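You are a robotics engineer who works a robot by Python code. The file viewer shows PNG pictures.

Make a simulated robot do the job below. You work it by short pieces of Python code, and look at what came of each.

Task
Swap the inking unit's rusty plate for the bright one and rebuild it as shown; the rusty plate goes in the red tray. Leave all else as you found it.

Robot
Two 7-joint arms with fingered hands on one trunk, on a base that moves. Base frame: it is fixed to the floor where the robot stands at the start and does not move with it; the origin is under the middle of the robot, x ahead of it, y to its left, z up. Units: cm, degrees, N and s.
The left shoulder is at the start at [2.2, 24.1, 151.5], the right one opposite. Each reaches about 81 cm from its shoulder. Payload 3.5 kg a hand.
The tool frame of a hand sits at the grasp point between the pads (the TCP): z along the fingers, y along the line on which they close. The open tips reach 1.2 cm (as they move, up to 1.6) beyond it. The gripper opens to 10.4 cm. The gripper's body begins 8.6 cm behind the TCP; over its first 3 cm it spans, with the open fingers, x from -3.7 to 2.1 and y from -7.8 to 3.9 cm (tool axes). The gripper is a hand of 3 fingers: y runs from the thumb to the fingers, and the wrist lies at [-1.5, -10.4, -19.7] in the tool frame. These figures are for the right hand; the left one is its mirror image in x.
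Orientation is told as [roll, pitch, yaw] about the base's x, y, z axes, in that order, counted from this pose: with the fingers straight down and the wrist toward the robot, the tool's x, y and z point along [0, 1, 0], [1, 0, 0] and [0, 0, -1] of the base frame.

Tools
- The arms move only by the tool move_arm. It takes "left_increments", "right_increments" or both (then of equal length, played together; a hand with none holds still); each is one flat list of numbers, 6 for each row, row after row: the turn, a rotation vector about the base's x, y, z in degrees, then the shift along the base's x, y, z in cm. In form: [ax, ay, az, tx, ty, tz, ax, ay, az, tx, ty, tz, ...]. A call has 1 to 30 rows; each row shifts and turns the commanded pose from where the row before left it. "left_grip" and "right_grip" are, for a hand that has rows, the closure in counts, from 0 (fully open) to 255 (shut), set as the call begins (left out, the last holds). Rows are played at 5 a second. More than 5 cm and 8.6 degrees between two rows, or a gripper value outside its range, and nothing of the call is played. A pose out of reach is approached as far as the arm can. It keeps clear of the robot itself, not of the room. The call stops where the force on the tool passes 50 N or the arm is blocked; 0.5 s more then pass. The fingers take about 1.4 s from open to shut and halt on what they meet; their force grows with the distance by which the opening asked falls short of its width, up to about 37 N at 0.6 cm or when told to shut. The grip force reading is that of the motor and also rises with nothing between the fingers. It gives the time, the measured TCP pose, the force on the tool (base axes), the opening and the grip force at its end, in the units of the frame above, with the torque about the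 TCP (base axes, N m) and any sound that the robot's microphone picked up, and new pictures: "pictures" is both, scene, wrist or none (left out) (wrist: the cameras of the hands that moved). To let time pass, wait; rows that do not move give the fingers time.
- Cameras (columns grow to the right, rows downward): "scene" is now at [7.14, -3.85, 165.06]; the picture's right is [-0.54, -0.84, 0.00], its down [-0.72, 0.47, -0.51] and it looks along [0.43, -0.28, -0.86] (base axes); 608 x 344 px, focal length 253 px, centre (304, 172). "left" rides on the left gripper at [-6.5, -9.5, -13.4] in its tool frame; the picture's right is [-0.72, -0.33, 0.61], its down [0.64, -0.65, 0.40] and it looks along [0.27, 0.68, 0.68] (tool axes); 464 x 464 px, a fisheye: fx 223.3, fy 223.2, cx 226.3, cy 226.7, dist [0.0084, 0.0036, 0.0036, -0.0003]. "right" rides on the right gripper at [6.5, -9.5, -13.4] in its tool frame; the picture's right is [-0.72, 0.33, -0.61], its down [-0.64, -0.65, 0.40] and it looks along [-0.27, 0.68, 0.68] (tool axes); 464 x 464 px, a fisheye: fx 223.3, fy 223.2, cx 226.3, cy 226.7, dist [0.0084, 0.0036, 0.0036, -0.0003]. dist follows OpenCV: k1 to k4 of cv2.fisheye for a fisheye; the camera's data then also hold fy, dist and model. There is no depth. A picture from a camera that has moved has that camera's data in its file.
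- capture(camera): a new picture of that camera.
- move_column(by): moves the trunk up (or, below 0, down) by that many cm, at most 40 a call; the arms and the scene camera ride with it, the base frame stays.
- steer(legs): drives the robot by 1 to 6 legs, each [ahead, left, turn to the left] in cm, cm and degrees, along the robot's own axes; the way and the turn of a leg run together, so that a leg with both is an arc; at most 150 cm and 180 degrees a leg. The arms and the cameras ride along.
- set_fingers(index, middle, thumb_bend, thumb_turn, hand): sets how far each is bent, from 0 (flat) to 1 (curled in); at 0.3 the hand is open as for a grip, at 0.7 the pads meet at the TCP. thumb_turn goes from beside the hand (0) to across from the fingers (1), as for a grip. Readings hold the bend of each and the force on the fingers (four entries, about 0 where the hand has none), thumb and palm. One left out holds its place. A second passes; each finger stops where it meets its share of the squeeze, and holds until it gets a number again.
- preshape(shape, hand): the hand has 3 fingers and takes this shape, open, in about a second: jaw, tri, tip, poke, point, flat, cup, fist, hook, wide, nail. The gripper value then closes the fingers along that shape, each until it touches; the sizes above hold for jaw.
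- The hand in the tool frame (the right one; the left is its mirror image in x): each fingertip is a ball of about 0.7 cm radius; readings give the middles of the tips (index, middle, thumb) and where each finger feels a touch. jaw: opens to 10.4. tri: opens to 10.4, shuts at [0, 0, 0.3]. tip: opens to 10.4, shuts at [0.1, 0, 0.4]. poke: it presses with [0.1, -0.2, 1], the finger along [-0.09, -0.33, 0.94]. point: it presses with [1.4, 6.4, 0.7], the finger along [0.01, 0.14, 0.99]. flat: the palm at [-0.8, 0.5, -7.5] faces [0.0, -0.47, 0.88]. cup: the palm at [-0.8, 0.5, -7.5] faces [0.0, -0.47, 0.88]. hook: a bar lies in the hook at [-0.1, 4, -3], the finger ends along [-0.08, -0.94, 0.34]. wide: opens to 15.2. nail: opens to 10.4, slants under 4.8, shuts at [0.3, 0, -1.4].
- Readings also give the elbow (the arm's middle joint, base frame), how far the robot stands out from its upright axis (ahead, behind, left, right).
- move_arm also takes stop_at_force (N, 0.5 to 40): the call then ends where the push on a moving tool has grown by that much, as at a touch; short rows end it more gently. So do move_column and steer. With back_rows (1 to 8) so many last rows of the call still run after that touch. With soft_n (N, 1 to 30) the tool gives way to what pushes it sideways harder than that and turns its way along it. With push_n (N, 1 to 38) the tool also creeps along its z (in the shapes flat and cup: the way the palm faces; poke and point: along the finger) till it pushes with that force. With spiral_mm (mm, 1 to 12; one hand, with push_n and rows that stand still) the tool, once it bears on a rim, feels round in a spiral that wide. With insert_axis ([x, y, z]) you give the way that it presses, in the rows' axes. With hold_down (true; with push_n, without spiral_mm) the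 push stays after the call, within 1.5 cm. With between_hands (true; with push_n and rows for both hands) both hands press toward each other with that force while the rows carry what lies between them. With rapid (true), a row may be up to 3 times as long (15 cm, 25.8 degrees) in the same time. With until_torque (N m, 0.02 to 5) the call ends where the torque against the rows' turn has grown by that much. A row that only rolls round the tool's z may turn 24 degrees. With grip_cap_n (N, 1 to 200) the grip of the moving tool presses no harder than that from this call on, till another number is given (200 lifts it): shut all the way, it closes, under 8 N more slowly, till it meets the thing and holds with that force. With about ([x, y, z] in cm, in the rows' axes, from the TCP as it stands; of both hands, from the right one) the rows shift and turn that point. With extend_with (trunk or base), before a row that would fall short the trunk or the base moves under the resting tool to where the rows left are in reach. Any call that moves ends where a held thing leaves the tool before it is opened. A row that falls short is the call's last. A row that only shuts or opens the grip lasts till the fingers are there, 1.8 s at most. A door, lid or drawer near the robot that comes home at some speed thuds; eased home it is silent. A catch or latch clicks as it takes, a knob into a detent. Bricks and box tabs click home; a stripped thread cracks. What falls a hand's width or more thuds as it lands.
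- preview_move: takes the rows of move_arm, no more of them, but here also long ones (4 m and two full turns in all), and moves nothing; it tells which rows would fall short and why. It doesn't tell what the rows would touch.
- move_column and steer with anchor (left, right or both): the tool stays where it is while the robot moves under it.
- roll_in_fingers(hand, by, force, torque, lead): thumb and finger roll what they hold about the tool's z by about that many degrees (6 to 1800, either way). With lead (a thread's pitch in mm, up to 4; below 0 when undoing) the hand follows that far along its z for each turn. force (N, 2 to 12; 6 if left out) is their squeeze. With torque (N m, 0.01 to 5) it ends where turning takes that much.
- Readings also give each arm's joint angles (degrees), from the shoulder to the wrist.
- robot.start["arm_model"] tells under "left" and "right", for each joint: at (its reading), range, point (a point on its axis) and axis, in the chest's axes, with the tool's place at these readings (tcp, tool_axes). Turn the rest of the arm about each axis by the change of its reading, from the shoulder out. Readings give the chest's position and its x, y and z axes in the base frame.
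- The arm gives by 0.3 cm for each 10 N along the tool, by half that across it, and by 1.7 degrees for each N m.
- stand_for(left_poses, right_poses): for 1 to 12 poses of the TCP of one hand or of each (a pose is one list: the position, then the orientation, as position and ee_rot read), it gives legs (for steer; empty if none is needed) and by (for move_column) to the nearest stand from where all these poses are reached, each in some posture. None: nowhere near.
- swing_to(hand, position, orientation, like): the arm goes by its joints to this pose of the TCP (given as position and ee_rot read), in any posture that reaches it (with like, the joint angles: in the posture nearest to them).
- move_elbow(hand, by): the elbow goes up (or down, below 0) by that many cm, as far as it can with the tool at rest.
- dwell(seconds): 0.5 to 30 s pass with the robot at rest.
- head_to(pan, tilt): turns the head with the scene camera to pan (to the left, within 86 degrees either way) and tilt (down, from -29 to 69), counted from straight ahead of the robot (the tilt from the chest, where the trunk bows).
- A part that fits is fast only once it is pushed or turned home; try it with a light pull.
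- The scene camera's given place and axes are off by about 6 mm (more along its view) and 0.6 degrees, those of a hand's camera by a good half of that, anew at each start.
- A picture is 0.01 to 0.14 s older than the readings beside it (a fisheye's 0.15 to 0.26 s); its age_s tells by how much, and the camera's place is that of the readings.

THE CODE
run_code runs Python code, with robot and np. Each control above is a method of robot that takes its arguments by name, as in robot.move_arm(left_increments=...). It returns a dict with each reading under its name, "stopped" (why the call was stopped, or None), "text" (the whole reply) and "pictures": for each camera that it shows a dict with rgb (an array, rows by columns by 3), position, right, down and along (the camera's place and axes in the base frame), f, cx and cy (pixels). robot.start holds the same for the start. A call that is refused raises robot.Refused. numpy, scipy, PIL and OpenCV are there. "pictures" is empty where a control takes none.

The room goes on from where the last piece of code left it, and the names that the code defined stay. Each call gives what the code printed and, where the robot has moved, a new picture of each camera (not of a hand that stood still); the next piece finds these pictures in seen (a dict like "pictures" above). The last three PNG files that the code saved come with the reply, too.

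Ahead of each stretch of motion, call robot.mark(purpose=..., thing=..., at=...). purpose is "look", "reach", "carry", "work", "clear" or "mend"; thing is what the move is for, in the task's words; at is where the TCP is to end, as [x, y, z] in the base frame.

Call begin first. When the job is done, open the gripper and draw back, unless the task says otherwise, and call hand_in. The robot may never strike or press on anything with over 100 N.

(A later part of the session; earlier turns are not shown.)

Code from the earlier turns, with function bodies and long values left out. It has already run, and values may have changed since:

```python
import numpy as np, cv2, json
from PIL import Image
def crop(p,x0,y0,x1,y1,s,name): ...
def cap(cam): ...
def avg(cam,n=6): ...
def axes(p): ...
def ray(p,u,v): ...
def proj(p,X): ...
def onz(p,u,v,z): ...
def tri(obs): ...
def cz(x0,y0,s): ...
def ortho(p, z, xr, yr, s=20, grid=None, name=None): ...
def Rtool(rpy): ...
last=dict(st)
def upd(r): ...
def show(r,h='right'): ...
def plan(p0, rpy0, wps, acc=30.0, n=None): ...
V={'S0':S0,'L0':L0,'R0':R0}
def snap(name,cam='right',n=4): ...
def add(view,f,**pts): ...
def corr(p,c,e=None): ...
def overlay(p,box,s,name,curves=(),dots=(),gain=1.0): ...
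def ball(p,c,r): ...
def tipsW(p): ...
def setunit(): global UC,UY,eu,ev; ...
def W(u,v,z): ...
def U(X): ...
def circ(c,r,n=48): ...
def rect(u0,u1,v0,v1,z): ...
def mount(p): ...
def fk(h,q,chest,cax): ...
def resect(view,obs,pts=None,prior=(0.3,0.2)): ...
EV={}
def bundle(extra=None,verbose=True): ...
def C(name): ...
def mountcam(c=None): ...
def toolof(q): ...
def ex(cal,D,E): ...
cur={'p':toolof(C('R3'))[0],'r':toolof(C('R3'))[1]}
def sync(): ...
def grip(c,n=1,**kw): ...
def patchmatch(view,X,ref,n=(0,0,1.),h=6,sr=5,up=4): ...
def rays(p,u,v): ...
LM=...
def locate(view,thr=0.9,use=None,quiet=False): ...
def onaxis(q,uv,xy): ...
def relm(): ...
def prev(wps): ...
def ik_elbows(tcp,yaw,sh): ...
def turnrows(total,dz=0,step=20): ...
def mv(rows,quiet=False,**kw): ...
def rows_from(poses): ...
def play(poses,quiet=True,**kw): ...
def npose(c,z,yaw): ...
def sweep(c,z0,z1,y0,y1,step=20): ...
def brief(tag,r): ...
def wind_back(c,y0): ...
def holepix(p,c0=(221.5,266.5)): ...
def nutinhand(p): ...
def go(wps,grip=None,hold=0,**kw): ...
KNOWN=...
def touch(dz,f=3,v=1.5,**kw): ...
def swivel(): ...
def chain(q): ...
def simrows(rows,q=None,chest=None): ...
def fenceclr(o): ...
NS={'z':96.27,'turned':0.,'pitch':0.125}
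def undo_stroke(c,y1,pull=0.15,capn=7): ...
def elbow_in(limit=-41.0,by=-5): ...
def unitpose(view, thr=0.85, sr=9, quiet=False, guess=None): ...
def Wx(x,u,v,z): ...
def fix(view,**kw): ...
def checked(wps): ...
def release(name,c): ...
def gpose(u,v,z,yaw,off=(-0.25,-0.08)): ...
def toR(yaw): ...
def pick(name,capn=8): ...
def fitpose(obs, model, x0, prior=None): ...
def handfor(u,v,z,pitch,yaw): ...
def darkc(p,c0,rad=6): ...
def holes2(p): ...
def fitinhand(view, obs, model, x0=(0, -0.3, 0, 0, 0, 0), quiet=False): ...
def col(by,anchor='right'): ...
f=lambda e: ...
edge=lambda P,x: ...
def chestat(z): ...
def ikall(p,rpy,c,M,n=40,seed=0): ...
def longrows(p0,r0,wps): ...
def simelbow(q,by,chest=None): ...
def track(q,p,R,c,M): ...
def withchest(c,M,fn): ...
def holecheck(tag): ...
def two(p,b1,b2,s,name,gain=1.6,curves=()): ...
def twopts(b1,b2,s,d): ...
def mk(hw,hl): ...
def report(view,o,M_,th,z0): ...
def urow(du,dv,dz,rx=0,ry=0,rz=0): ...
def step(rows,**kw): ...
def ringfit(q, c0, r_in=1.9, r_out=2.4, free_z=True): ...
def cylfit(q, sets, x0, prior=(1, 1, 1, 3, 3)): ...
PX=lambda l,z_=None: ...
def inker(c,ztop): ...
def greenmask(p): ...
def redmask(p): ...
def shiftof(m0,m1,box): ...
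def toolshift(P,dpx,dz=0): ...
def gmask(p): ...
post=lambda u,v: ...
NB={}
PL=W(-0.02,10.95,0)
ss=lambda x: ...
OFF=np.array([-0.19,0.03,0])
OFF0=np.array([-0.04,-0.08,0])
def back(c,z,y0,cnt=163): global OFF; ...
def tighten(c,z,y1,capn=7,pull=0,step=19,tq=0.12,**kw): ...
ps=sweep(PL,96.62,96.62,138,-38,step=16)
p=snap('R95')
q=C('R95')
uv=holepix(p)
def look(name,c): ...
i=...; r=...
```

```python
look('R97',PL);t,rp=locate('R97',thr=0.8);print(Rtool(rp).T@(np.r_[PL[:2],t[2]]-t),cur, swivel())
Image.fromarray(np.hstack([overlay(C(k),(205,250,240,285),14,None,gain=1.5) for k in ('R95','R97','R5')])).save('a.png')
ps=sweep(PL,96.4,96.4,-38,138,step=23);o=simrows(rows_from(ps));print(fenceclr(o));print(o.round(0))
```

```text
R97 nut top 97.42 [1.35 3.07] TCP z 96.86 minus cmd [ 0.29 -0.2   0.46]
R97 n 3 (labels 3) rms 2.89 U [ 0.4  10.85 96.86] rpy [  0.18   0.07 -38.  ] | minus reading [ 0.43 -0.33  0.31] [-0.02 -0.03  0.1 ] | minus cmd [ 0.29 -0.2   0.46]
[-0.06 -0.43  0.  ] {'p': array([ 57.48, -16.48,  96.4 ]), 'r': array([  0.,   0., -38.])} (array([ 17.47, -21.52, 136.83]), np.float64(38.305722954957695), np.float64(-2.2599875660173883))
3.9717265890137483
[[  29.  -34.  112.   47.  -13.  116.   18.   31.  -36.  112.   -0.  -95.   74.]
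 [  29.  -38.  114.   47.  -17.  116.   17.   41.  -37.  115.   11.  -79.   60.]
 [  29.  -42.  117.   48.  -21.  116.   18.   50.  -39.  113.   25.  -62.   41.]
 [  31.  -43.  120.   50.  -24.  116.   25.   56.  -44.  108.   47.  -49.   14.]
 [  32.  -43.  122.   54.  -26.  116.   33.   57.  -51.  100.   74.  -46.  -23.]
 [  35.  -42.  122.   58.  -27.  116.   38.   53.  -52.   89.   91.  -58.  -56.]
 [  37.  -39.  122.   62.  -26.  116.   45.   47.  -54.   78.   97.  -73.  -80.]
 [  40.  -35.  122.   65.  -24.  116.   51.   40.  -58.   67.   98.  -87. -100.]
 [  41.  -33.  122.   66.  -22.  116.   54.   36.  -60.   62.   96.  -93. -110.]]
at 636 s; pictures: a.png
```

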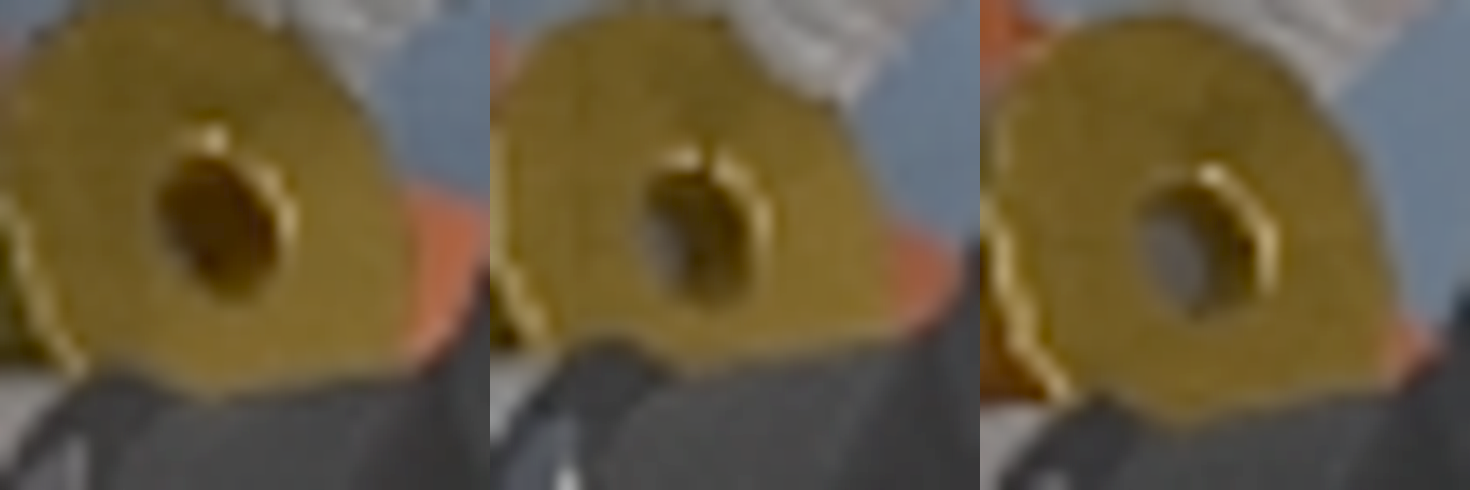

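```python
EV.pop('R97',None);q=C('R97')
overlay(q,(120,200,330,400),5,'a.png',[rect(-5.3,5.3,-13.4,13.4,87.83),rect(-1.81,1.79,-12.55,12.45,94.87),circ(np.r_[PL[:2],96.6],0.42)],dots=[LM[k][0] for k in LM if not k.startswith('sh')],gain=1.3)
for k,(X,rf,n) in LM.items():
    c=proj(q,X)
    if c.min()>10 and c.max()<453:
        uv,s=patchmatch(q,X,rf,n,h=5,sr=6);print(k,c.round(1),np.round(uv-c,1),round(s,2))
print(V['R97'].get('age_s'),V['R97']['position'],V['R97']['tcp'],V['R95']['position'],V['R95']['tcp'])
```

```text
reddot [220.8 333.3] [-2.6  4.9] 0.98
Traceback (most recent call last):
  File "code158", line 6, in <module>
    uv,s=patchmatch(q,X,rf,n,h=5,sr=6);print(k,c.round(1),np.round(uv-c,1),round(s,2))
                                                                   ~~^~
TypeError: unsupported operand type(s) for -: 'NoneType' and 'float'
at 636 s; pictures: a.png
```

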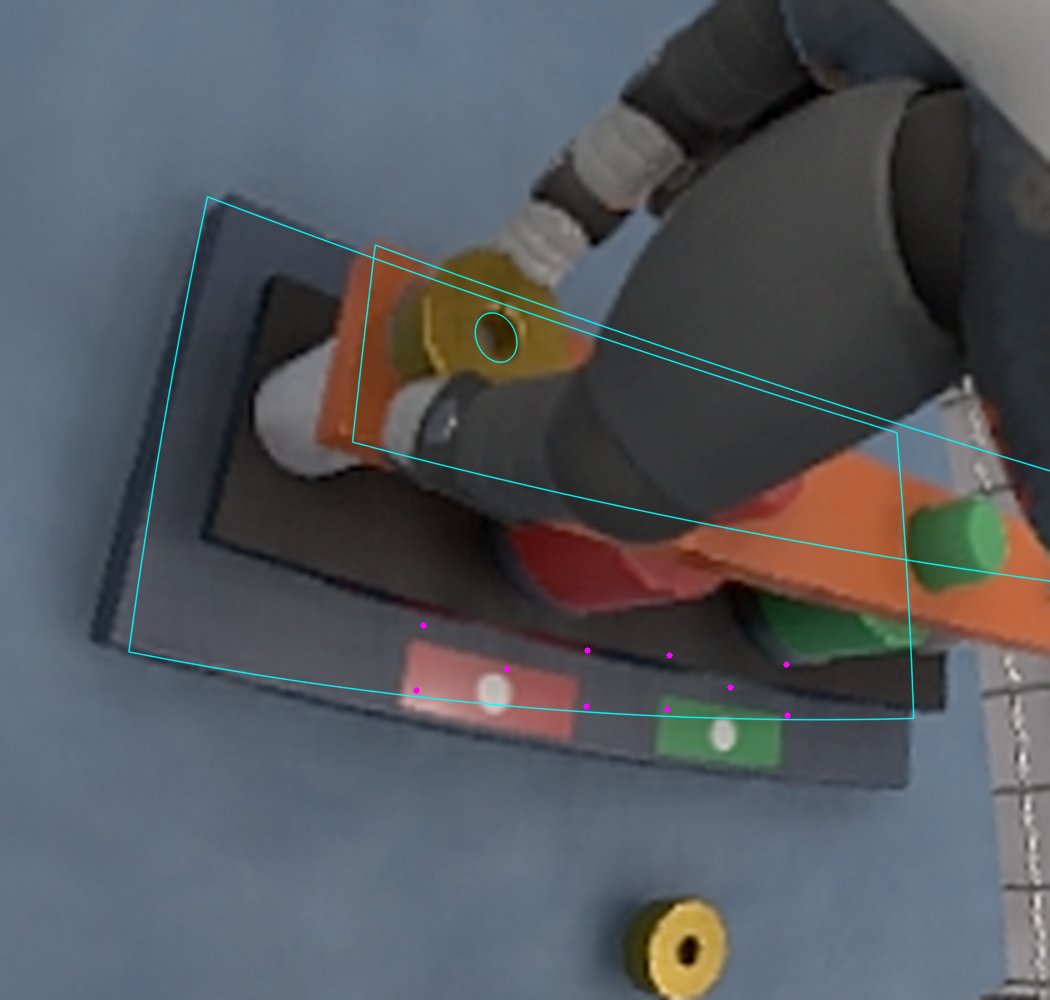

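```python
cur['p']=cur['p']-np.array([0.04,0.1,-0.08])
for i in range(3):
    r=back(PL,NS['z'],138)
    r=tighten(PL,NS['z'],-38,step=18)
    if r['stopped']: break
if not r['stopped']: r=play([(cur['p'].copy(),cur['r'].copy())]*2);brief('rest',r)
look('R98',PL)
Image.fromarray(np.hstack([overlay(C(k),(205,250,240,285),14,None,gain=1.5) for k in ('R97','R98','R5')])).save('a.png')
```

```text
turned 1056 t 644.6 pos [57.48, -16.42, 96.53] rot [0.1, 0.0, -37.6] F [-1.4, 4.3, 0.6] M [0.04, 0.0, 0.02] open 2.37 ff [4.9, 0.0, 0.0, 0.0, 8.0, 0.0] touch [[0.06, 1.37, 0.33], None, [0.24, -1.49, 0.25]] elbow [31.02, -32.82, 111.96] j6 -102.1 out 44.6 []
    None []
turned 1232 t 653.7 pos [57.61, -16.44, 96.52] rot [0.3, -0.2, -38.0] F [0.5, 2.4, 0.4] M [0.02, 0.0, 0.03] open 2.49 ff [5.8, 0.0, 0.1, 0.0, 6.8, 0.0] touch [[0.02, 1.27, 0.43], None, [0.15, -1.58, 0.3]] elbow [31.23, -32.69, 112.38] j6 -102.2 out 44.8 []
    None []
turned 1408 t 661.9 pos [57.59, -16.26, 96.49] rot [0.0, -0.5, -38.1] F [1.7, 3.5, -0.3] M [0.04, -0.01, 0.02] open 2.29 ff [6.4, 0.0, 0.1, 0.0, 6.5, 0.1] touch [[-0.12, 1.3, 0.43], None, [0.02, -1.64, 0.36]] elbow [31.26, -32.94, 112.38] j6 -102.5 out 44.9 []
    None []
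rest t 662.4 pos [57.59, -16.25, 96.49] rot [0.0, -0.6, -38.1] F [1.8, 3.27, 0.17] M [0.05, 0.02, 0.06] open 2.21 ff [6.5, 0.0, 0.0, 0.0, 6.6, 0.0] touch [[-0.11, 1.35, 0.44], None, [0.12, -1.6, 0.35]] elbow [31.26, -32.94, 112.38] j6 -102.5 out 44.9 []
    R98 nut top 96.56 [-0.01 -0.03] TCP z 96.57 minus cmd [0.04 0.12 0.31]
at 662 s; pictures: scene, a.png
```

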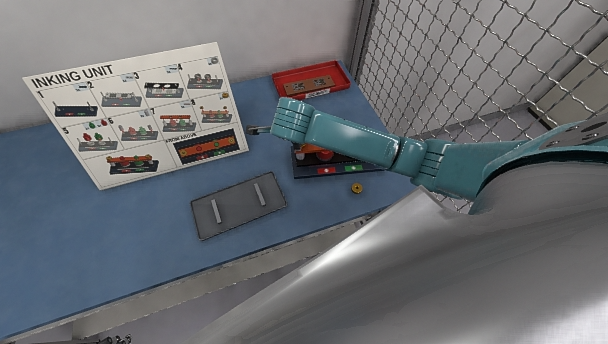

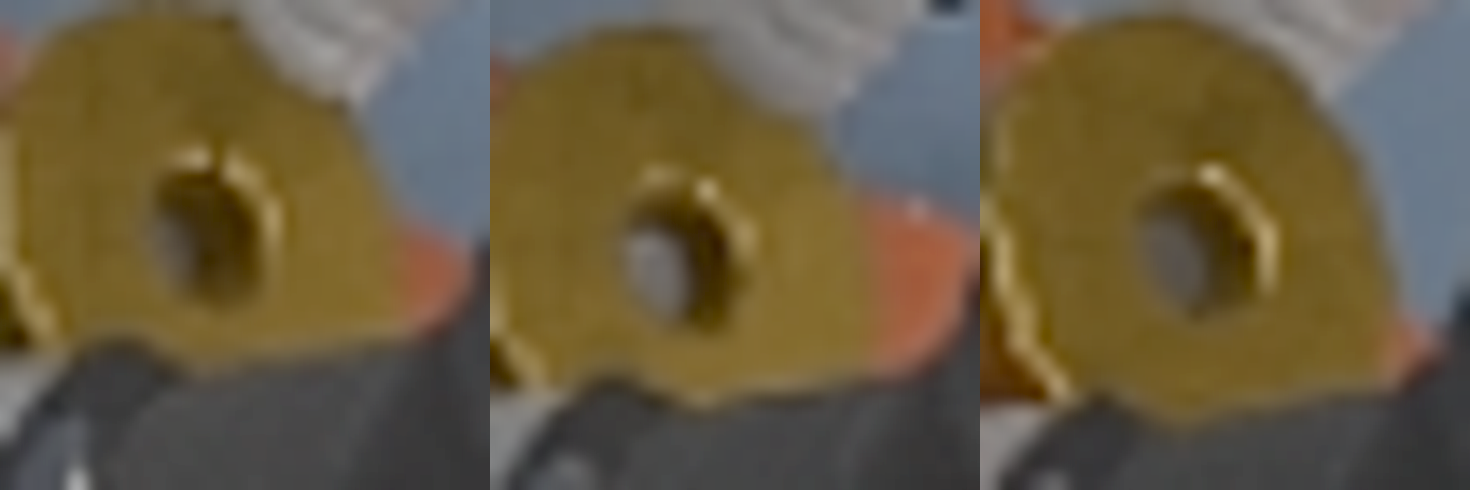

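```python
cur['p'][2]=96.5;NS['z']=96.27
r=back(PL,NS['z'],138);brief('back',r)
r=tighten(PL,NS['z'],-38,capn=12,step=10,tq=0.2)
r=play([(cur['p'].copy(),cur['r'].copy())]*2);brief('rest',r)
look('R99',PL)
Image.fromarray(np.hstack([overlay(C(k),(195,240,250,295),9,None,gain=1.5) for k in ('R98','R99','R5')])).save('a.png')
```

```text
back t 666.3 pos [57.32, -16.63, 96.32] rot [-0.2, -0.5, 138.3] F [-0.3, 0.2, 0.2] M [0.01, 0.02, -0.02] open 3.52 ff [0.0, 0.1, 0.1, 0.0, 0.2, 0.0] touch None elbow [41.34, -33.4, 122.63] j6 -92.0 out 47.2 []
STOPPED stopped in row 17 (right hand): the torque grew by the amount asked; the commanded pose is now the measured one
turned 1558 t 672.0 pos [57.56, -15.9, 96.39] rot [1.6, -0.6, -12.3] F [-0.2, 2.0, 0.0] M [0.05, 0.01, 0.11] open 2.29 ff [12.4, 0.1, 0.1, 0.1, 10.0, 0.0] touch [[-0.1, 1.45, 0.24], None, [-0.22, -1.4, 0.24]] elbow [31.15, -38.66, 115.68] j6 -81.9 out 50.9 []
    stopped in row 17 (right hand): the torque grew by the amount asked; the commanded pose is now the measured one [('stopped in row 17 (right hand)', 'the torque grew by the amount asked; the commanded pose is now the measured one')]
rest t 672.5 pos [57.56, -15.88, 96.39] rot [1.1, -0.4, -12.1] F [0.72, 2.24, 0.18] M [0.04, 0.0, 0.12] open 2.29 ff [12.5, 0.0, 0.0, 0.0, 9.6, 0.1] touch [[-0.12, 1.42, 0.42], None, [-0.18, -1.4, 0.15]] elbow [31.42, -38.73, 115.81] j6 -82.2 out 50.8 []
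    R99 nut top 96.54 [0.4  0.86] TCP z 96.30 minus cmd [-0.04  0.03 -0.09]
at 673 s; pictures: scene, right, a.png
```

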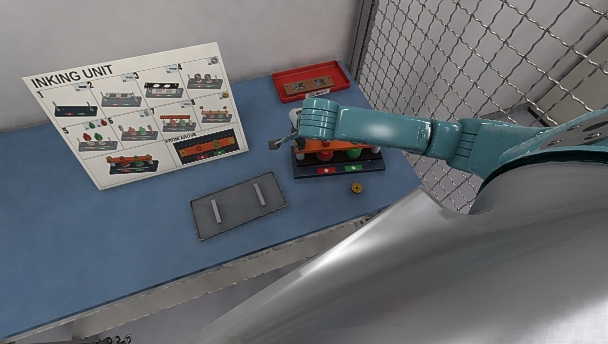

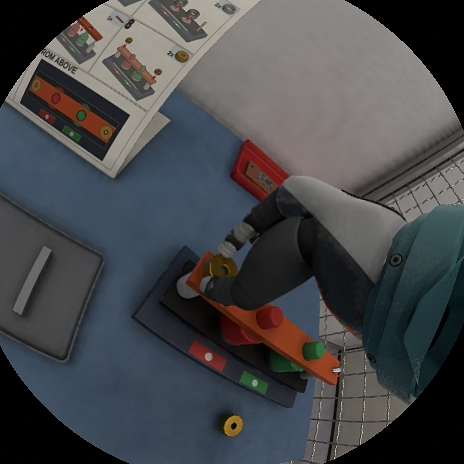

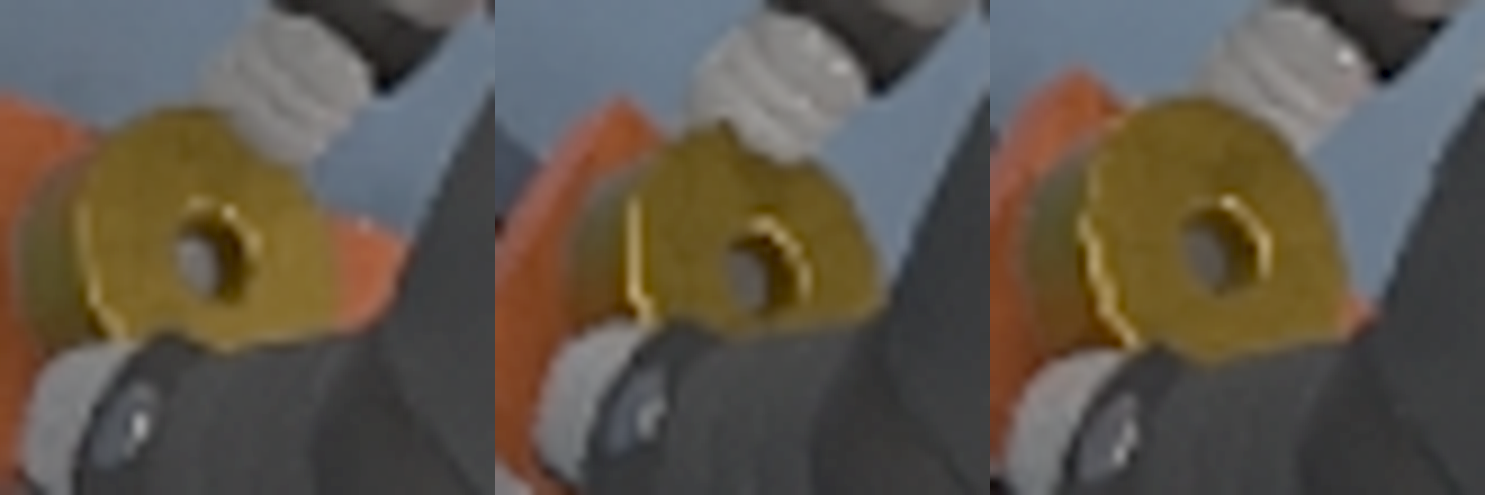

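```python
rows=np.zeros((10,6));rows[:,2]=-2
y0=last['right_ee_rot'][2]
r=mv(rows,quiet=True,until_torque=0.1);brief('snug',r);print(r['stopped'],[(k,r[k]) for k in r if k not in KNOWN],'turned',y0-r['right_ee_rot'][2]);sync()
p=snap('R100');locate('R100',thr=0.8)
Image.fromarray(np.hstack([overlay(C(k),(195,240,250,295),9,None,gain=1.5) for k in ('R99','R100','R5')])).save('a.png')
```

```text
snug t 674.1 pos [57.63, -15.61, 96.36] rot [1.3, -0.5, -19.5] F [0.1, 3.3, 0.1] M [0.02, 0.0, 0.19] open 2.17 ff [13.0, 0.1, 0.0, 0.0, 9.6, 0.0] touch [[-0.12, 1.36, 0.29], None, [-0.04, -1.29, 0.22]] elbow [31.11, -37.1, 114.76] j6 -88.2 out 49.3 []
stopped in row 5 (right hand): the torque grew by the amount asked; the commanded pose is now the measured one [('stopped in row 5 (right hand)', 'the torque grew by the amount asked; the commanded pose is now the measured one')] turned 7.4
R100 n 19 (labels 10) rms 0.2 U [-0.07 11.71 96.33] rpy [  1.38  -0.47 -19.49] | minus reading [-0.08 -0.12 -0.03] [0.08 0.03 0.01] | minus cmd [-0.08 -0.12 -0.03]
at 674 s; pictures: scene, right, a.png
```

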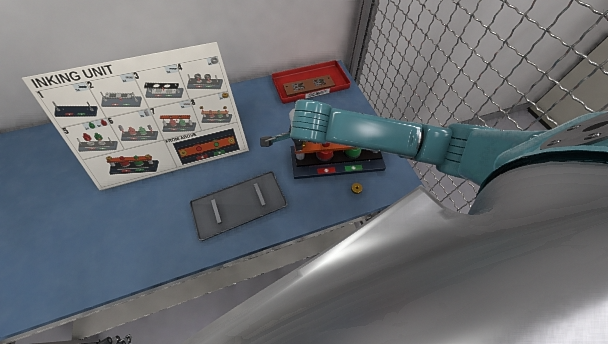

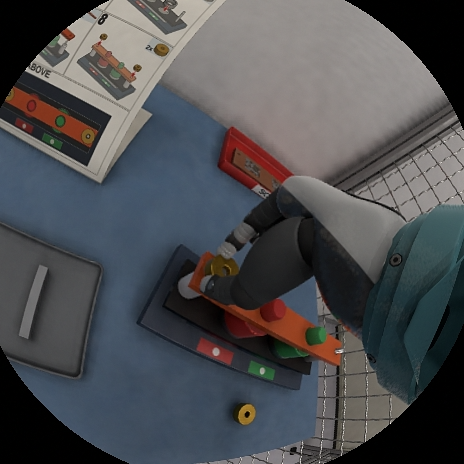

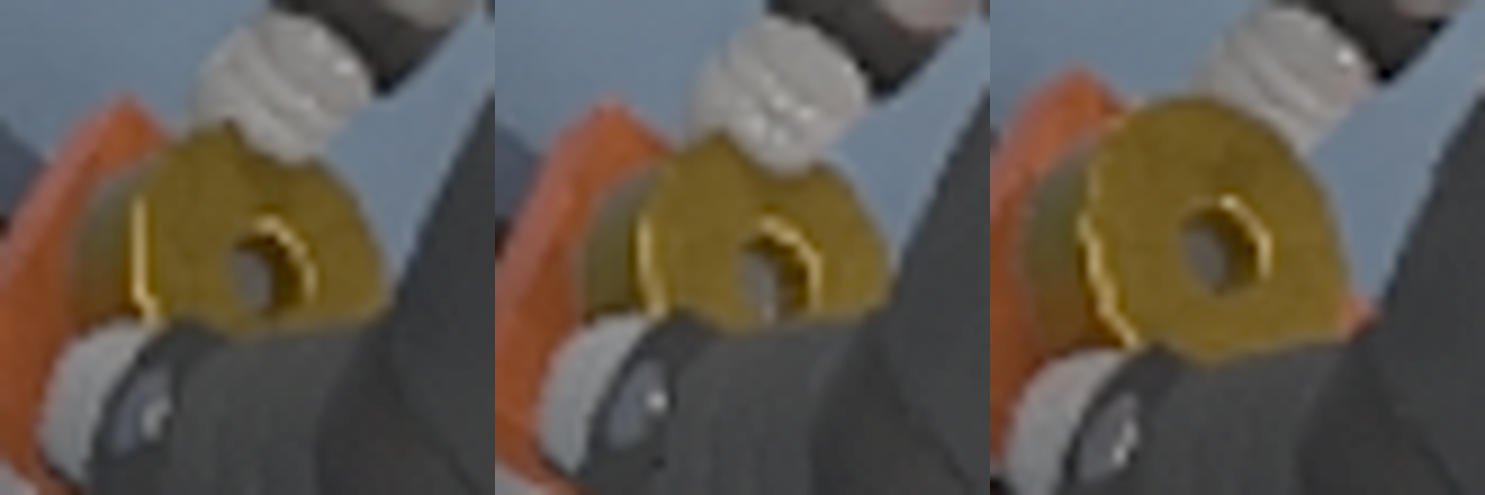

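```python
robot.mark(purpose='clear',thing='left nut',at=[57.5,-16.2,103.3])
r=mv([np.r_[0,0,0,-0.05,-0.25,0]],right_grip=148,quiet=True);r=mv(np.zeros((1,6)),quiet=True);brief('open',r)
assert r['right_opening']>3.9 and max(r['right_finger forces'])<1
r=upd(robot.move_column(by=7));brief('col',r);print(r['stopped'],r['chest position'],swivel())
sync()
p=snap('R101');locate('R101',thr=0.8)
g=npose(NB['R'],87.45,-20)[0]
wps=[(W(-6,2,101),[0,0,-20],18,4),([*g[:2],92],None,14,1.5),(g,None,6,0)]
o=simrows(plan(cur['p'],cur['r'],wps));print(fenceclr(o),o[-1].round(0))
```

```text
open t 675.6 pos [57.57, -16.08, 96.49] rot [1.2, -0.4, -19.9] F [0.0, -0.02, 0.03] M [0.03, 0.02, 0.02] open 4.33 ff [0.0, 0.0, 0.1, 0.0, 0.0, 0.0] touch None elbow [31.18, -37.18, 114.67] j6 -88.5 out 49.5 []
col t 677.1 pos [57.46, -16.06, 103.27] rot [1.2, -0.3, -19.9] F [-0.2, -0.8, 0.4] M [-0.03, 0.01, 0.0] open 4.34 ff [0.0, 0.0, 0.0, 0.0, 0.1, 0.1] touch None elbow [25.52, -30.96, 116.16] j6 -88.1 out 41.5 []
None [10.6, 1.58, 143.82] (array([ 16.77, -21.75, 143.79]), np.float64(29.62712300597838), np.float64(-0.6865459129566703))
R101 n 20 (labels 10) rms 0.39 U [ -0.14  11.35 103.27] rpy [  1.2   -0.33 -19.91] | minus reading [-0.08  0.01  0.  ] [-0.   -0.03 -0.01] | minus cmd [-0.08  0.01  0.  ]
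6.553326406200938 [ 11. -38. 119.  33. -25. 107. -25.  31. -16. 105. -16. -52.  70.]
at 677 s; pictures: scene, right, left
```

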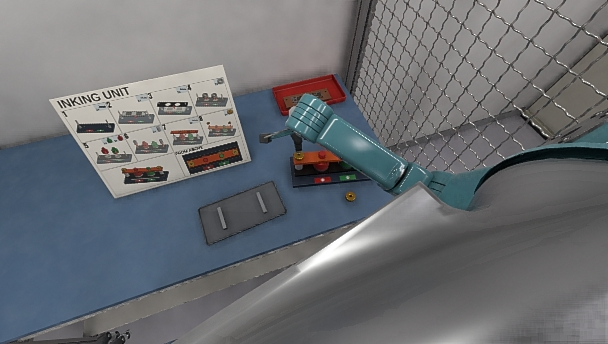

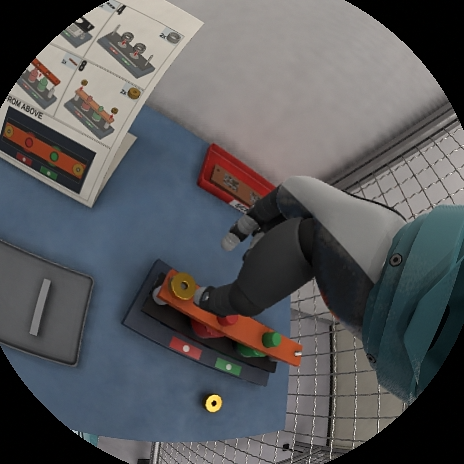

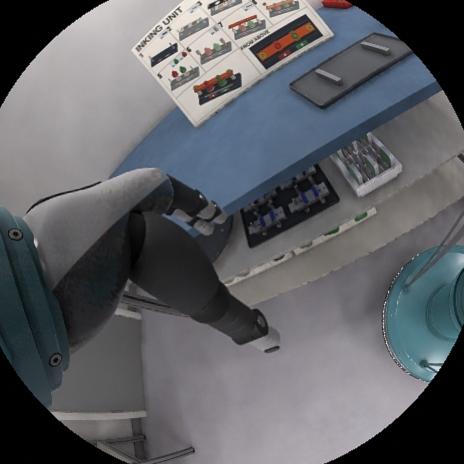

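```python
fix('R101',thr=0.8,quiet=True)
PR=W(-0.04,-11.0,0)
for by in (0,-1.5,-3):
    q1,e1=simelbow(last['right_joint angles'],by) if by else (np.array(last['right_joint angles']),last['right_elbow'])
    o=simrows(plan(cur['p'],cur['r'],wps),q=q1)
    w2=[([*g[:2],95],None,14,3),([*PR[:2],98.5],[0,0,-20],14,0),([*PR[:2],96.5],None,5,0)]
    o2=simrows(plan(g,[0,0,-20],w2),q=o[-1,6:])
    print('by',by,np.round(e1,1),'pick',o[-1,:3].round(0),'post',round(fenceclr(o2),1),o2[-1].round(0))
    up=np.zeros((6,6));up[:,2]=10;o3=simrows(up,q=o2[-1,6:]);print('   up ',[(-10+10*i,round(fenceclr(o3[i:i+1]),1)) for i in range(6)])
    dn=np.zeros((13,6));dn[:,2]=-10;o4=simrows(dn,q=o2[-1,6:]);print('   dn ',[(-30-10*i,int(o4[i,11]),int(o4[i,1])) for i in range(5,13)])
```

```text
by 0 [ 25.5 -31.  116.2] pick [ 11. -38. 119.] post 0.6 [ 16. -45. 125.  41. -35. 116. -21.  50.  -4. 107.  12. -54.  60.]
   up  [(-10, -0.4), (0, -1.8), (10, -2.8), (20, -3.2), (30, -3.1), (40, -2.9)]
   dn  [(-80, -97, -33), (-90, -102, -32), (-100, -107, -30), (-110, -110, -29), (-120, -113, -28), (-130, -114, -25), (-140, -114, -23), (-150, -114, -22)]
by -1.5 [ 23.5 -27.2 114.7] pick [  8. -34. 117.] post 4.3 [ 14. -42. 121.  41. -35. 116. -21.  39.   6. 107.  12. -57.  45.]
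   up  [(-10, 2.6), (0, 0.5), (10, -1.4), (20, -2.7), (30, -3.1), (40, -2.7)]
   dn  [(-80, -94, -29), (-90, -99, -27), (-100, -103, -26), (-110, -106, -25), (-120, -109, -24), (-130, -112, -23), (-140, -114, -23), (-150, -114, -22)]
by -3 [ 21.2 -20.6 113.8] pick [  6. -27. 116.] post 10.7 [ 13. -35. 117.  41. -35. 116. -18.  23.  17. 107.  11. -60.  26.]
   up  [(-10, 8.4), (0, 5.7), (10, 3.2), (20, 1.2), (30, 0.1), (40, -0.0)]
   dn  [(-80, -86, -22), (-90, -90, -21), (-100, -94, -20), (-110, -98, -19), (-120, -101, -19), (-130, -105, -19), (-140, -107, -19), (-150, -110, -19)]
at 677 s; pictures: none, as the robot has not moved
```

```python
OFF=OFF0.copy();g=npose(NB['R'],87.42,-20)[0]
robot.mark(purpose='reach',thing='right nut',at=[float(c) for c in g])
r=upd(robot.move_elbow(hand='right',by=-2));brief('elbow',r)
p=snap('R102');fix('R102',thr=0.8)
wps=[(W(-7,1.5,100),[0,0,-20],18,4),([*g[:2],92],None,14,1.5),([*g[:2],88.6],None,7,0),(g,None,3,0)]
r=go(checked(wps),grip=156,hold=2)
assert abs(r['right_contact_force'][2])<3
p=snap('R103');m=dict(mountcam(),rgb=p['rgb']);uv=darkc(p,(220.5,266.8),6);print(uv,onz(m,*uv,-0.22))
overlay(C('R103'),(180,230,260,310),8,'a.png',[circ(NB['R'],1.5),circ(NB['R'],0.42)],gain=1.3)
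```

```text
elbow t 678.0 pos [57.48, -16.08, 103.28] rot [1.2, -0.3, -19.9] F [-0.1, -0.3, 0.2] M [0.0, 0.01, 0.04] open 4.34 ff [0.0, 0.0, 0.0, 0.0, 0.1, 0.1] touch None elbow [23.09, -26.15, 114.39] j6 -86.2 out 35.5 []
R102 n 20 (labels 10) rms 0.47 U [ -0.16  11.38 103.29] rpy [  1.26  -0.27 -19.84] | minus reading [-0.11  0.07  0.01] [0.06 0.03 0.06] | minus cmd [-0.01  0.04  0.02]
fence clearance 11.9 every row is in reach
go(16 rows) t 681.3 pos [43.35, -27.43, 87.43] rot [0.2, -0.1, -20.0] F [0.61, 0.36, -0.53] M [0.04, 0.02, -0.02] open 4.03 ff [0.1, 0.0, 0.1, 0.0, 0.1, 0.0] touch None elbow [7.65, -32.65, 116.97] j6 -48.3 out 39.2 []
   reading-cmd [0.2  0.04 0.01] [ 0.2 -0.1  0. ] U(reading) [-10.42  -3.52  87.43] stopped None []
[219.31 267.62] [-0.04 -0.18 -0.22]
at 681 s; pictures: scene, right, a.png
```

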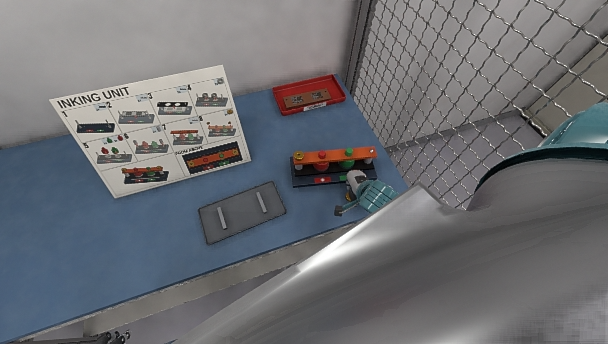

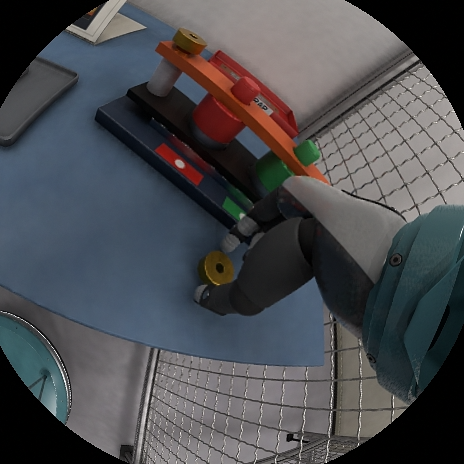

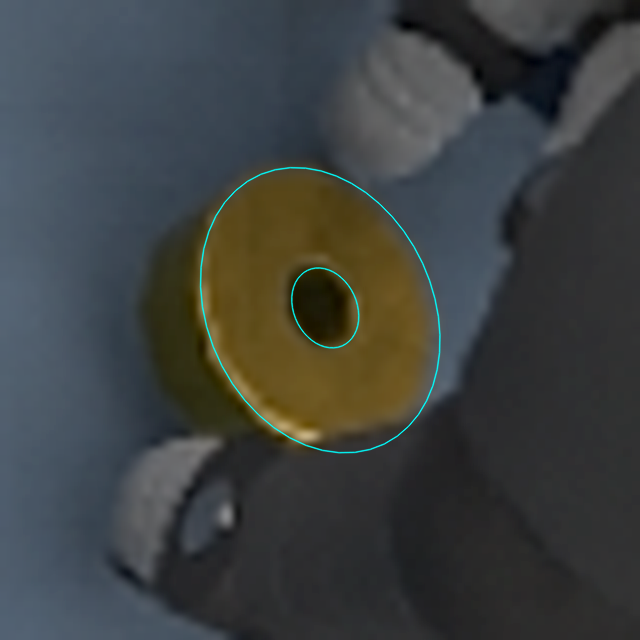

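```python
r=pick('nutR2',7);assert 2.0<r['right_opening']<3.2
uvg=holepix(V['Rg_nutR2']);print(uvg)
hov=npose(PR,97.75,-18)[0]
robot.mark(purpose='carry',thing='right nut',at=[float(hov[0]),float(hov[1]),96.7])
wps=[([*cur['p'][:2],95],None,14,3),(W(-4.5,-8.2,98.6),[0,0,-18],14,2),([*hov[:2],98.6],None,9,0.8),(hov,None,4,0)]
r=go(checked(wps),hold=2)
p=snap('R104');fix('R104',thr=0.8);q=C('R104');uv=holepix(p);m=dict(mountcam(),rgb=p['rgb'])
print(uv,onz(m,*uv,-0.2),U(onz(q,*uv,cur['p'][2]+0.2)))
Image.fromarray(np.hstack([overlay(C('Rg_nutR2'),(180,230,260,310),8,None,gain=1.3),overlay(q,(180,230,260,310),8,None,[circ(np.r_[PR[:2],z_],0.36) for z_ in (94.87,96.15)]+[rect(-1.81,1.79,-12.55,12.45,94.87)],gain=1.3)])).save('a.png')
```

```text
grip nutR2 t 682.9 pos [43.34, -27.43, 87.41] rot [0.2, -0.1, -20.0] F [-0.05, -0.09, -0.12] M [0.0, 0.0, 0.03] open 2.53 ff [6.0, 0.1, 0.0, 0.0, 6.0, 0.0] touch [[-0.02, 1.24, 0.36], None, [0.15, -1.42, 0.37]] elbow [7.65, -32.65, 116.97] j6 -48.3 out 39.2 []
   tips [[0.06, 1.79, 0.4], [-0.95, -0.46, -5.15], [0.08, -1.97, 0.31]]
[220.3  266.35]
fence clearance 4.7 every row is in reach
go(14 rows) t 685.8 pos [51.35, -37.58, 97.93] rot [0.1, -0.3, -18.3] F [-0.14, -0.07, -0.94] M [0.02, 0.0, 0.04] open 2.53 ff [5.9, 0.0, 0.0, 0.0, 5.9, 0.1] touch [[0.03, 1.32, 0.35], None, [0.1, -1.43, 0.27]] elbow [13.72, -41.4, 120.98] j6 -57.6 out 49.8 []
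   reading-cmd [ 0.05 -0.07  0.18] [ 0.1 -0.3 -0.3] U(reading) [  0.11 -11.01  97.93] stopped None []
R104 n 10 (labels 10) rms 0.42 U [  0.08 -10.99  97.91] rpy [  0.17  -0.28 -18.28] | minus reading [-0.02  0.03 -0.02] [0.07 0.02 0.02] | minus cmd [ 0.03 -0.04  0.16]
[220.28 266.27] [-0.08 -0.01 -0.2 ] [  0.07 -11.07  98.11]
at 686 s; pictures: scene, right, a.png
```

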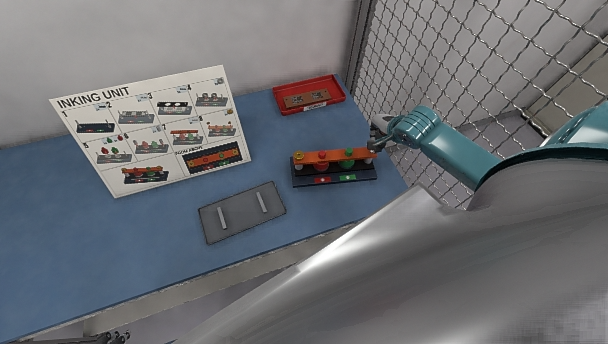

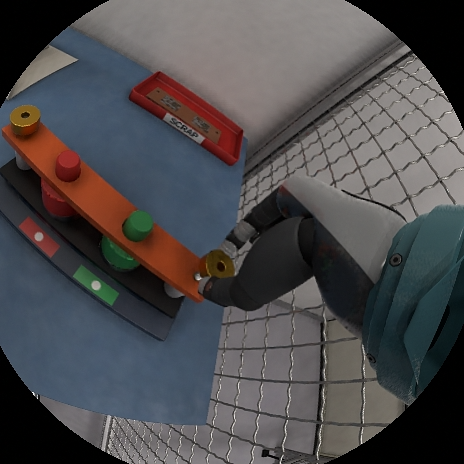

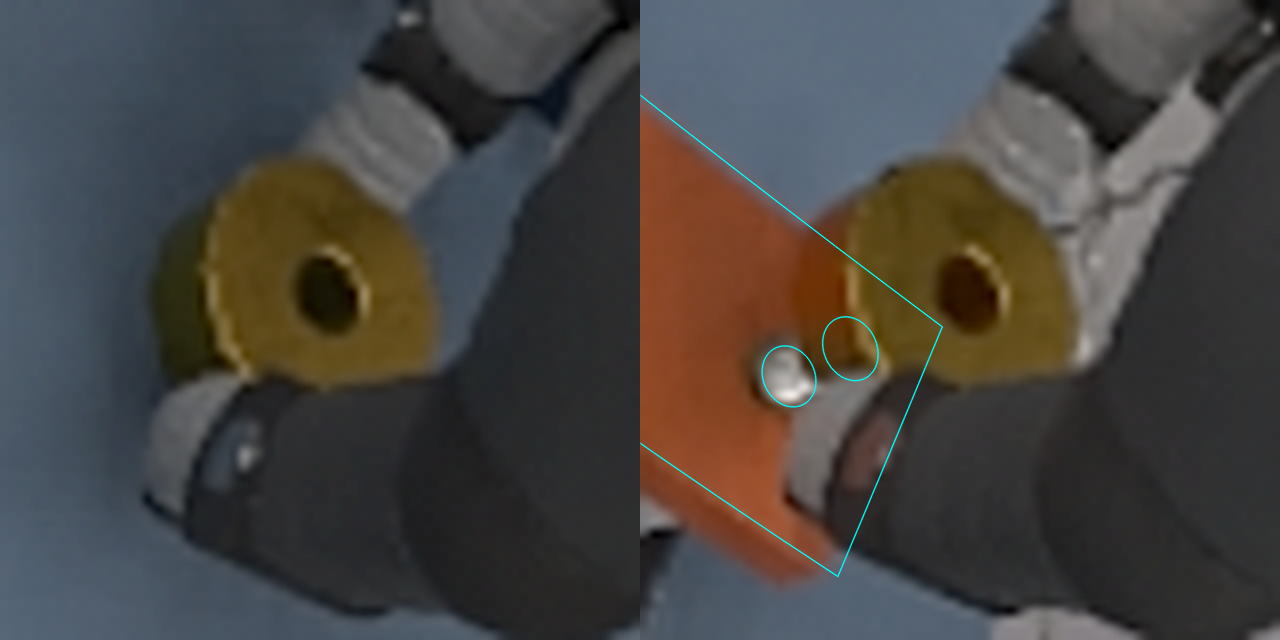

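```python
PR=W(-0.04,-10.98,0);OFF=np.array([-0.08,-0.02,0])
c=cur['p']+Rtool(cur['r'])@OFF;d=(U(PR)-U(c))[:2];print(d)
rows=[urow(d[0],d[1],-0.08,0,0.25,0)]+[urow(0,0,-0.15)]*9
r=step(rows,stop_at_force=2.2)
p=snap('R105');locate('R105',thr=0.8);q=C('R105');uv=holepix(p);print(uv,onaxis(q,uv,PR[:2]))
Image.fromarray(np.hstack([overlay(C(k),(180,230,260,310),6,None,gain=1.3) for k in ('R14','R104','R105')])).save('a.png')
```

```text
[-0.1   0.09]
step t 688.3 pos [51.26, -37.33, 96.8] rot [0.2, 0.1, -17.8] F [0.0, -1.5, 0.0] M [0.01, -0.01, 0.01] open 2.5 ff [5.6, 0.0, 0.0, 0.0, 6.1, 0.1] touch [[-0.04, 1.38, 0.43], None, [0.08, -1.52, 0.32]] elbow [13.86, -41.05, 120.83] j6 -56.1 out 49.6 []
   stopped stopped in row 10 (right hand): the force on the tool changed by as much as was asked; the commanded pose now lies on the row's line, as far along as the tool got [('stopped in row 10 (right hand)', "the force on the tool changed by as much as was asked; the commanded pose now lies on the row's line, as far along as the tool got")]
R105 n 10 (labels 10) rms 0.37 U [ -0.01 -10.84  96.79] rpy [  0.1   0.2 -17.8] | minus reading [ 0.03 -0.06 -0.01] [-0.1  0.1 -0. ] | minus cmd [ 0.03 -0.06 -0.01]
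[220.43 266.59] (np.float64(96.97816284613347), array([0.17, 0.39]))
at 688 s; pictures: scene, right, a.png
```

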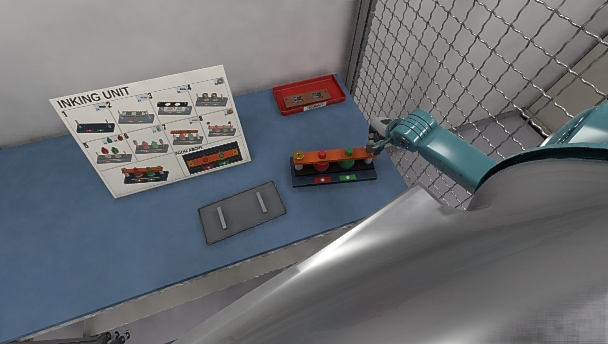

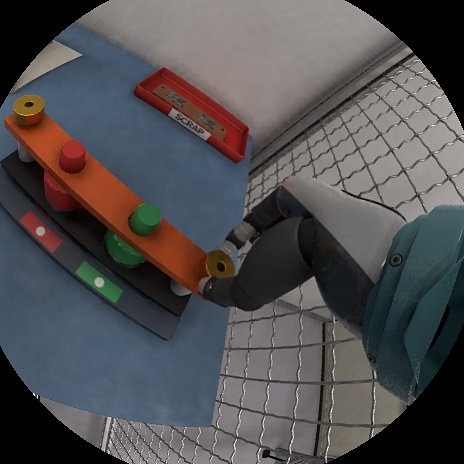

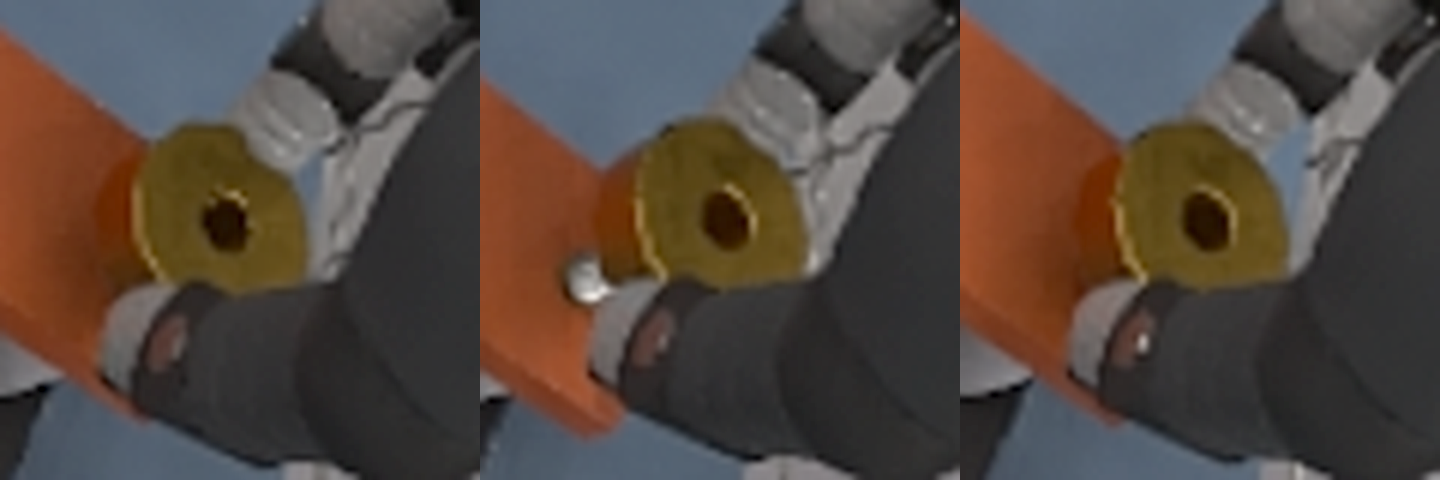

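```python
fix('R105',thr=0.8,quiet=True);cur['p'][:2]+=[0,0.03]
robot.mark(purpose='work',thing='right nut',at=[float(PR[0]),float(PR[1]),96.3])
NS['turned']=0;z=96.79
def pushstroke(c,z,y1):
    y0=cur['r'][2];ps=sweep(c,z,z,y0,y1,step=15);assert fenceclr(simrows(rows_from(ps)))>2.5
    r=play(ps+[ps[-1]],push_n=2,until_torque=0.15);NS['turned']+=y0-cur['r'][2];brief('turned %d'%NS['turned'],r);print('   ',r['stopped'],[(k,r[k]) for k in r if k not in KNOWN]);return r
r=pushstroke(PR,z,-125)
for i in range(2):
    if r['stopped']: break
    cur['p'][2]=r['right_position'][2]-0.05;z=96.72-0.03*i
    r=back(PR,z,-20);brief('back',r)
    r=play([npose(PR,z,-20)],right_grip=255,grip_cap_n=7);brief('grip',r);assert r['right_opening']>1.9
    r=pushstroke(PR,z,-125)
p=snap('R106');locate('R106',thr=0.8);q=C('R106');uv=holepix(p);print(uv,onaxis(q,uv,PR[:2]))
Image.fromarray(np.hstack([overlay(C(k),(180,230,260,310),7,None,gain=1.3) for k in ('R16','R106')])).save('a.png')
```

```text
turned 107 t 690.8 pos [51.25, -37.52, 96.72] rot [0.0, 0.0, -125.3] F [-1.8, 0.5, 2.0] M [-0.03, 0.01, 0.02] open 2.53 ff [6.5, 0.0, 0.1, 0.0, 6.0, 0.1] touch [[0.05, 1.34, 0.45], None, [0.06, -1.58, 0.22]] elbow [28.95, -22.73, 115.51] j6 -109.6 out 49.9 []
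    None []
back t 694.0 pos [51.36, -37.37, 96.75] rot [-0.1, -0.1, -20.1] F [0.4, 0.0, 0.6] M [-0.02, -0.02, -0.02] open 3.73 ff [0.0, 0.1, 0.0, 0.1, 0.0, 0.1] touch None elbow [13.73, -40.09, 119.71] j6 -57.9 out 49.6 []
grip t 695.4 pos [51.37, -37.39, 96.74] rot [0.0, -0.1, -20.3] F [-0.08, 0.08, -0.23] M [0.0, -0.02, -0.02] open 2.11 ff [7.6, 0.1, 0.0, 0.0, 8.1, 0.0] touch [[0.04, 1.33, 0.37], None, [-0.04, -1.53, 0.31]] elbow [13.73, -40.09, 119.71] j6 -57.9 out 49.6 []
turned 212 t 697.5 pos [51.33, -37.62, 96.52] rot [-0.1, -0.1, -125.4] F [1.0, -1.5, 2.5] M [-0.03, 0.02, 0.03] open 2.18 ff [8.7, 0.1, 0.0, 0.1, 7.3, 0.0] touch [[-0.04, 1.29, 0.45], None, [-0.18, -1.48, 0.3]] elbow [28.78, -22.04, 116.1] j6 -108.7 out 49.9 []
    None []
back t 700.7 pos [51.43, -37.34, 96.71] rot [-0.3, -0.1, -20.3] F [-0.2, -0.5, -0.7] M [0.0, 0.01, 0.0] open 3.82 ff [0.1, 0.1, 0.0, 0.0, 0.0, 0.1] touch None elbow [13.68, -40.47, 119.43] j6 -58.1 out 49.6 []
grip t 702.2 pos [51.45, -37.41, 96.7] rot [-0.1, -0.3, -20.5] F [0.03, 0.1, 0.18] M [0.02, 0.0, -0.04] open 2.67 ff [3.4, 0.0, 0.1, 0.0, 3.4, 0.0] touch [[0.13, 1.24, 0.5], None, [-0.16, -1.61, 0.34]] elbow [13.68, -40.47, 119.43] j6 -58.1 out 49.7 []
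turned 317 t 704.2 pos [51.32, -37.55, 96.53] rot [0.0, 0.1, -125.4] F [-4.1, -0.8, 2.0] M [-0.01, 0.04, 0.05] open 2.57 ff [7.0, 0.0, 0.1, 0.1, 5.7, 0.0] touch [[0.01, 1.33, 0.41], None, [0.08, -1.52, 0.16]] elbow [28.65, -22.29, 115.95] j6 -108.6 out 49.9 []
    None []
R106 too few landmarks []
[221.62 266.29] (np.float64(96.7749486506773), array([0.6 , 1.37]))
at 704 s; pictures: scene, right, a.png
```

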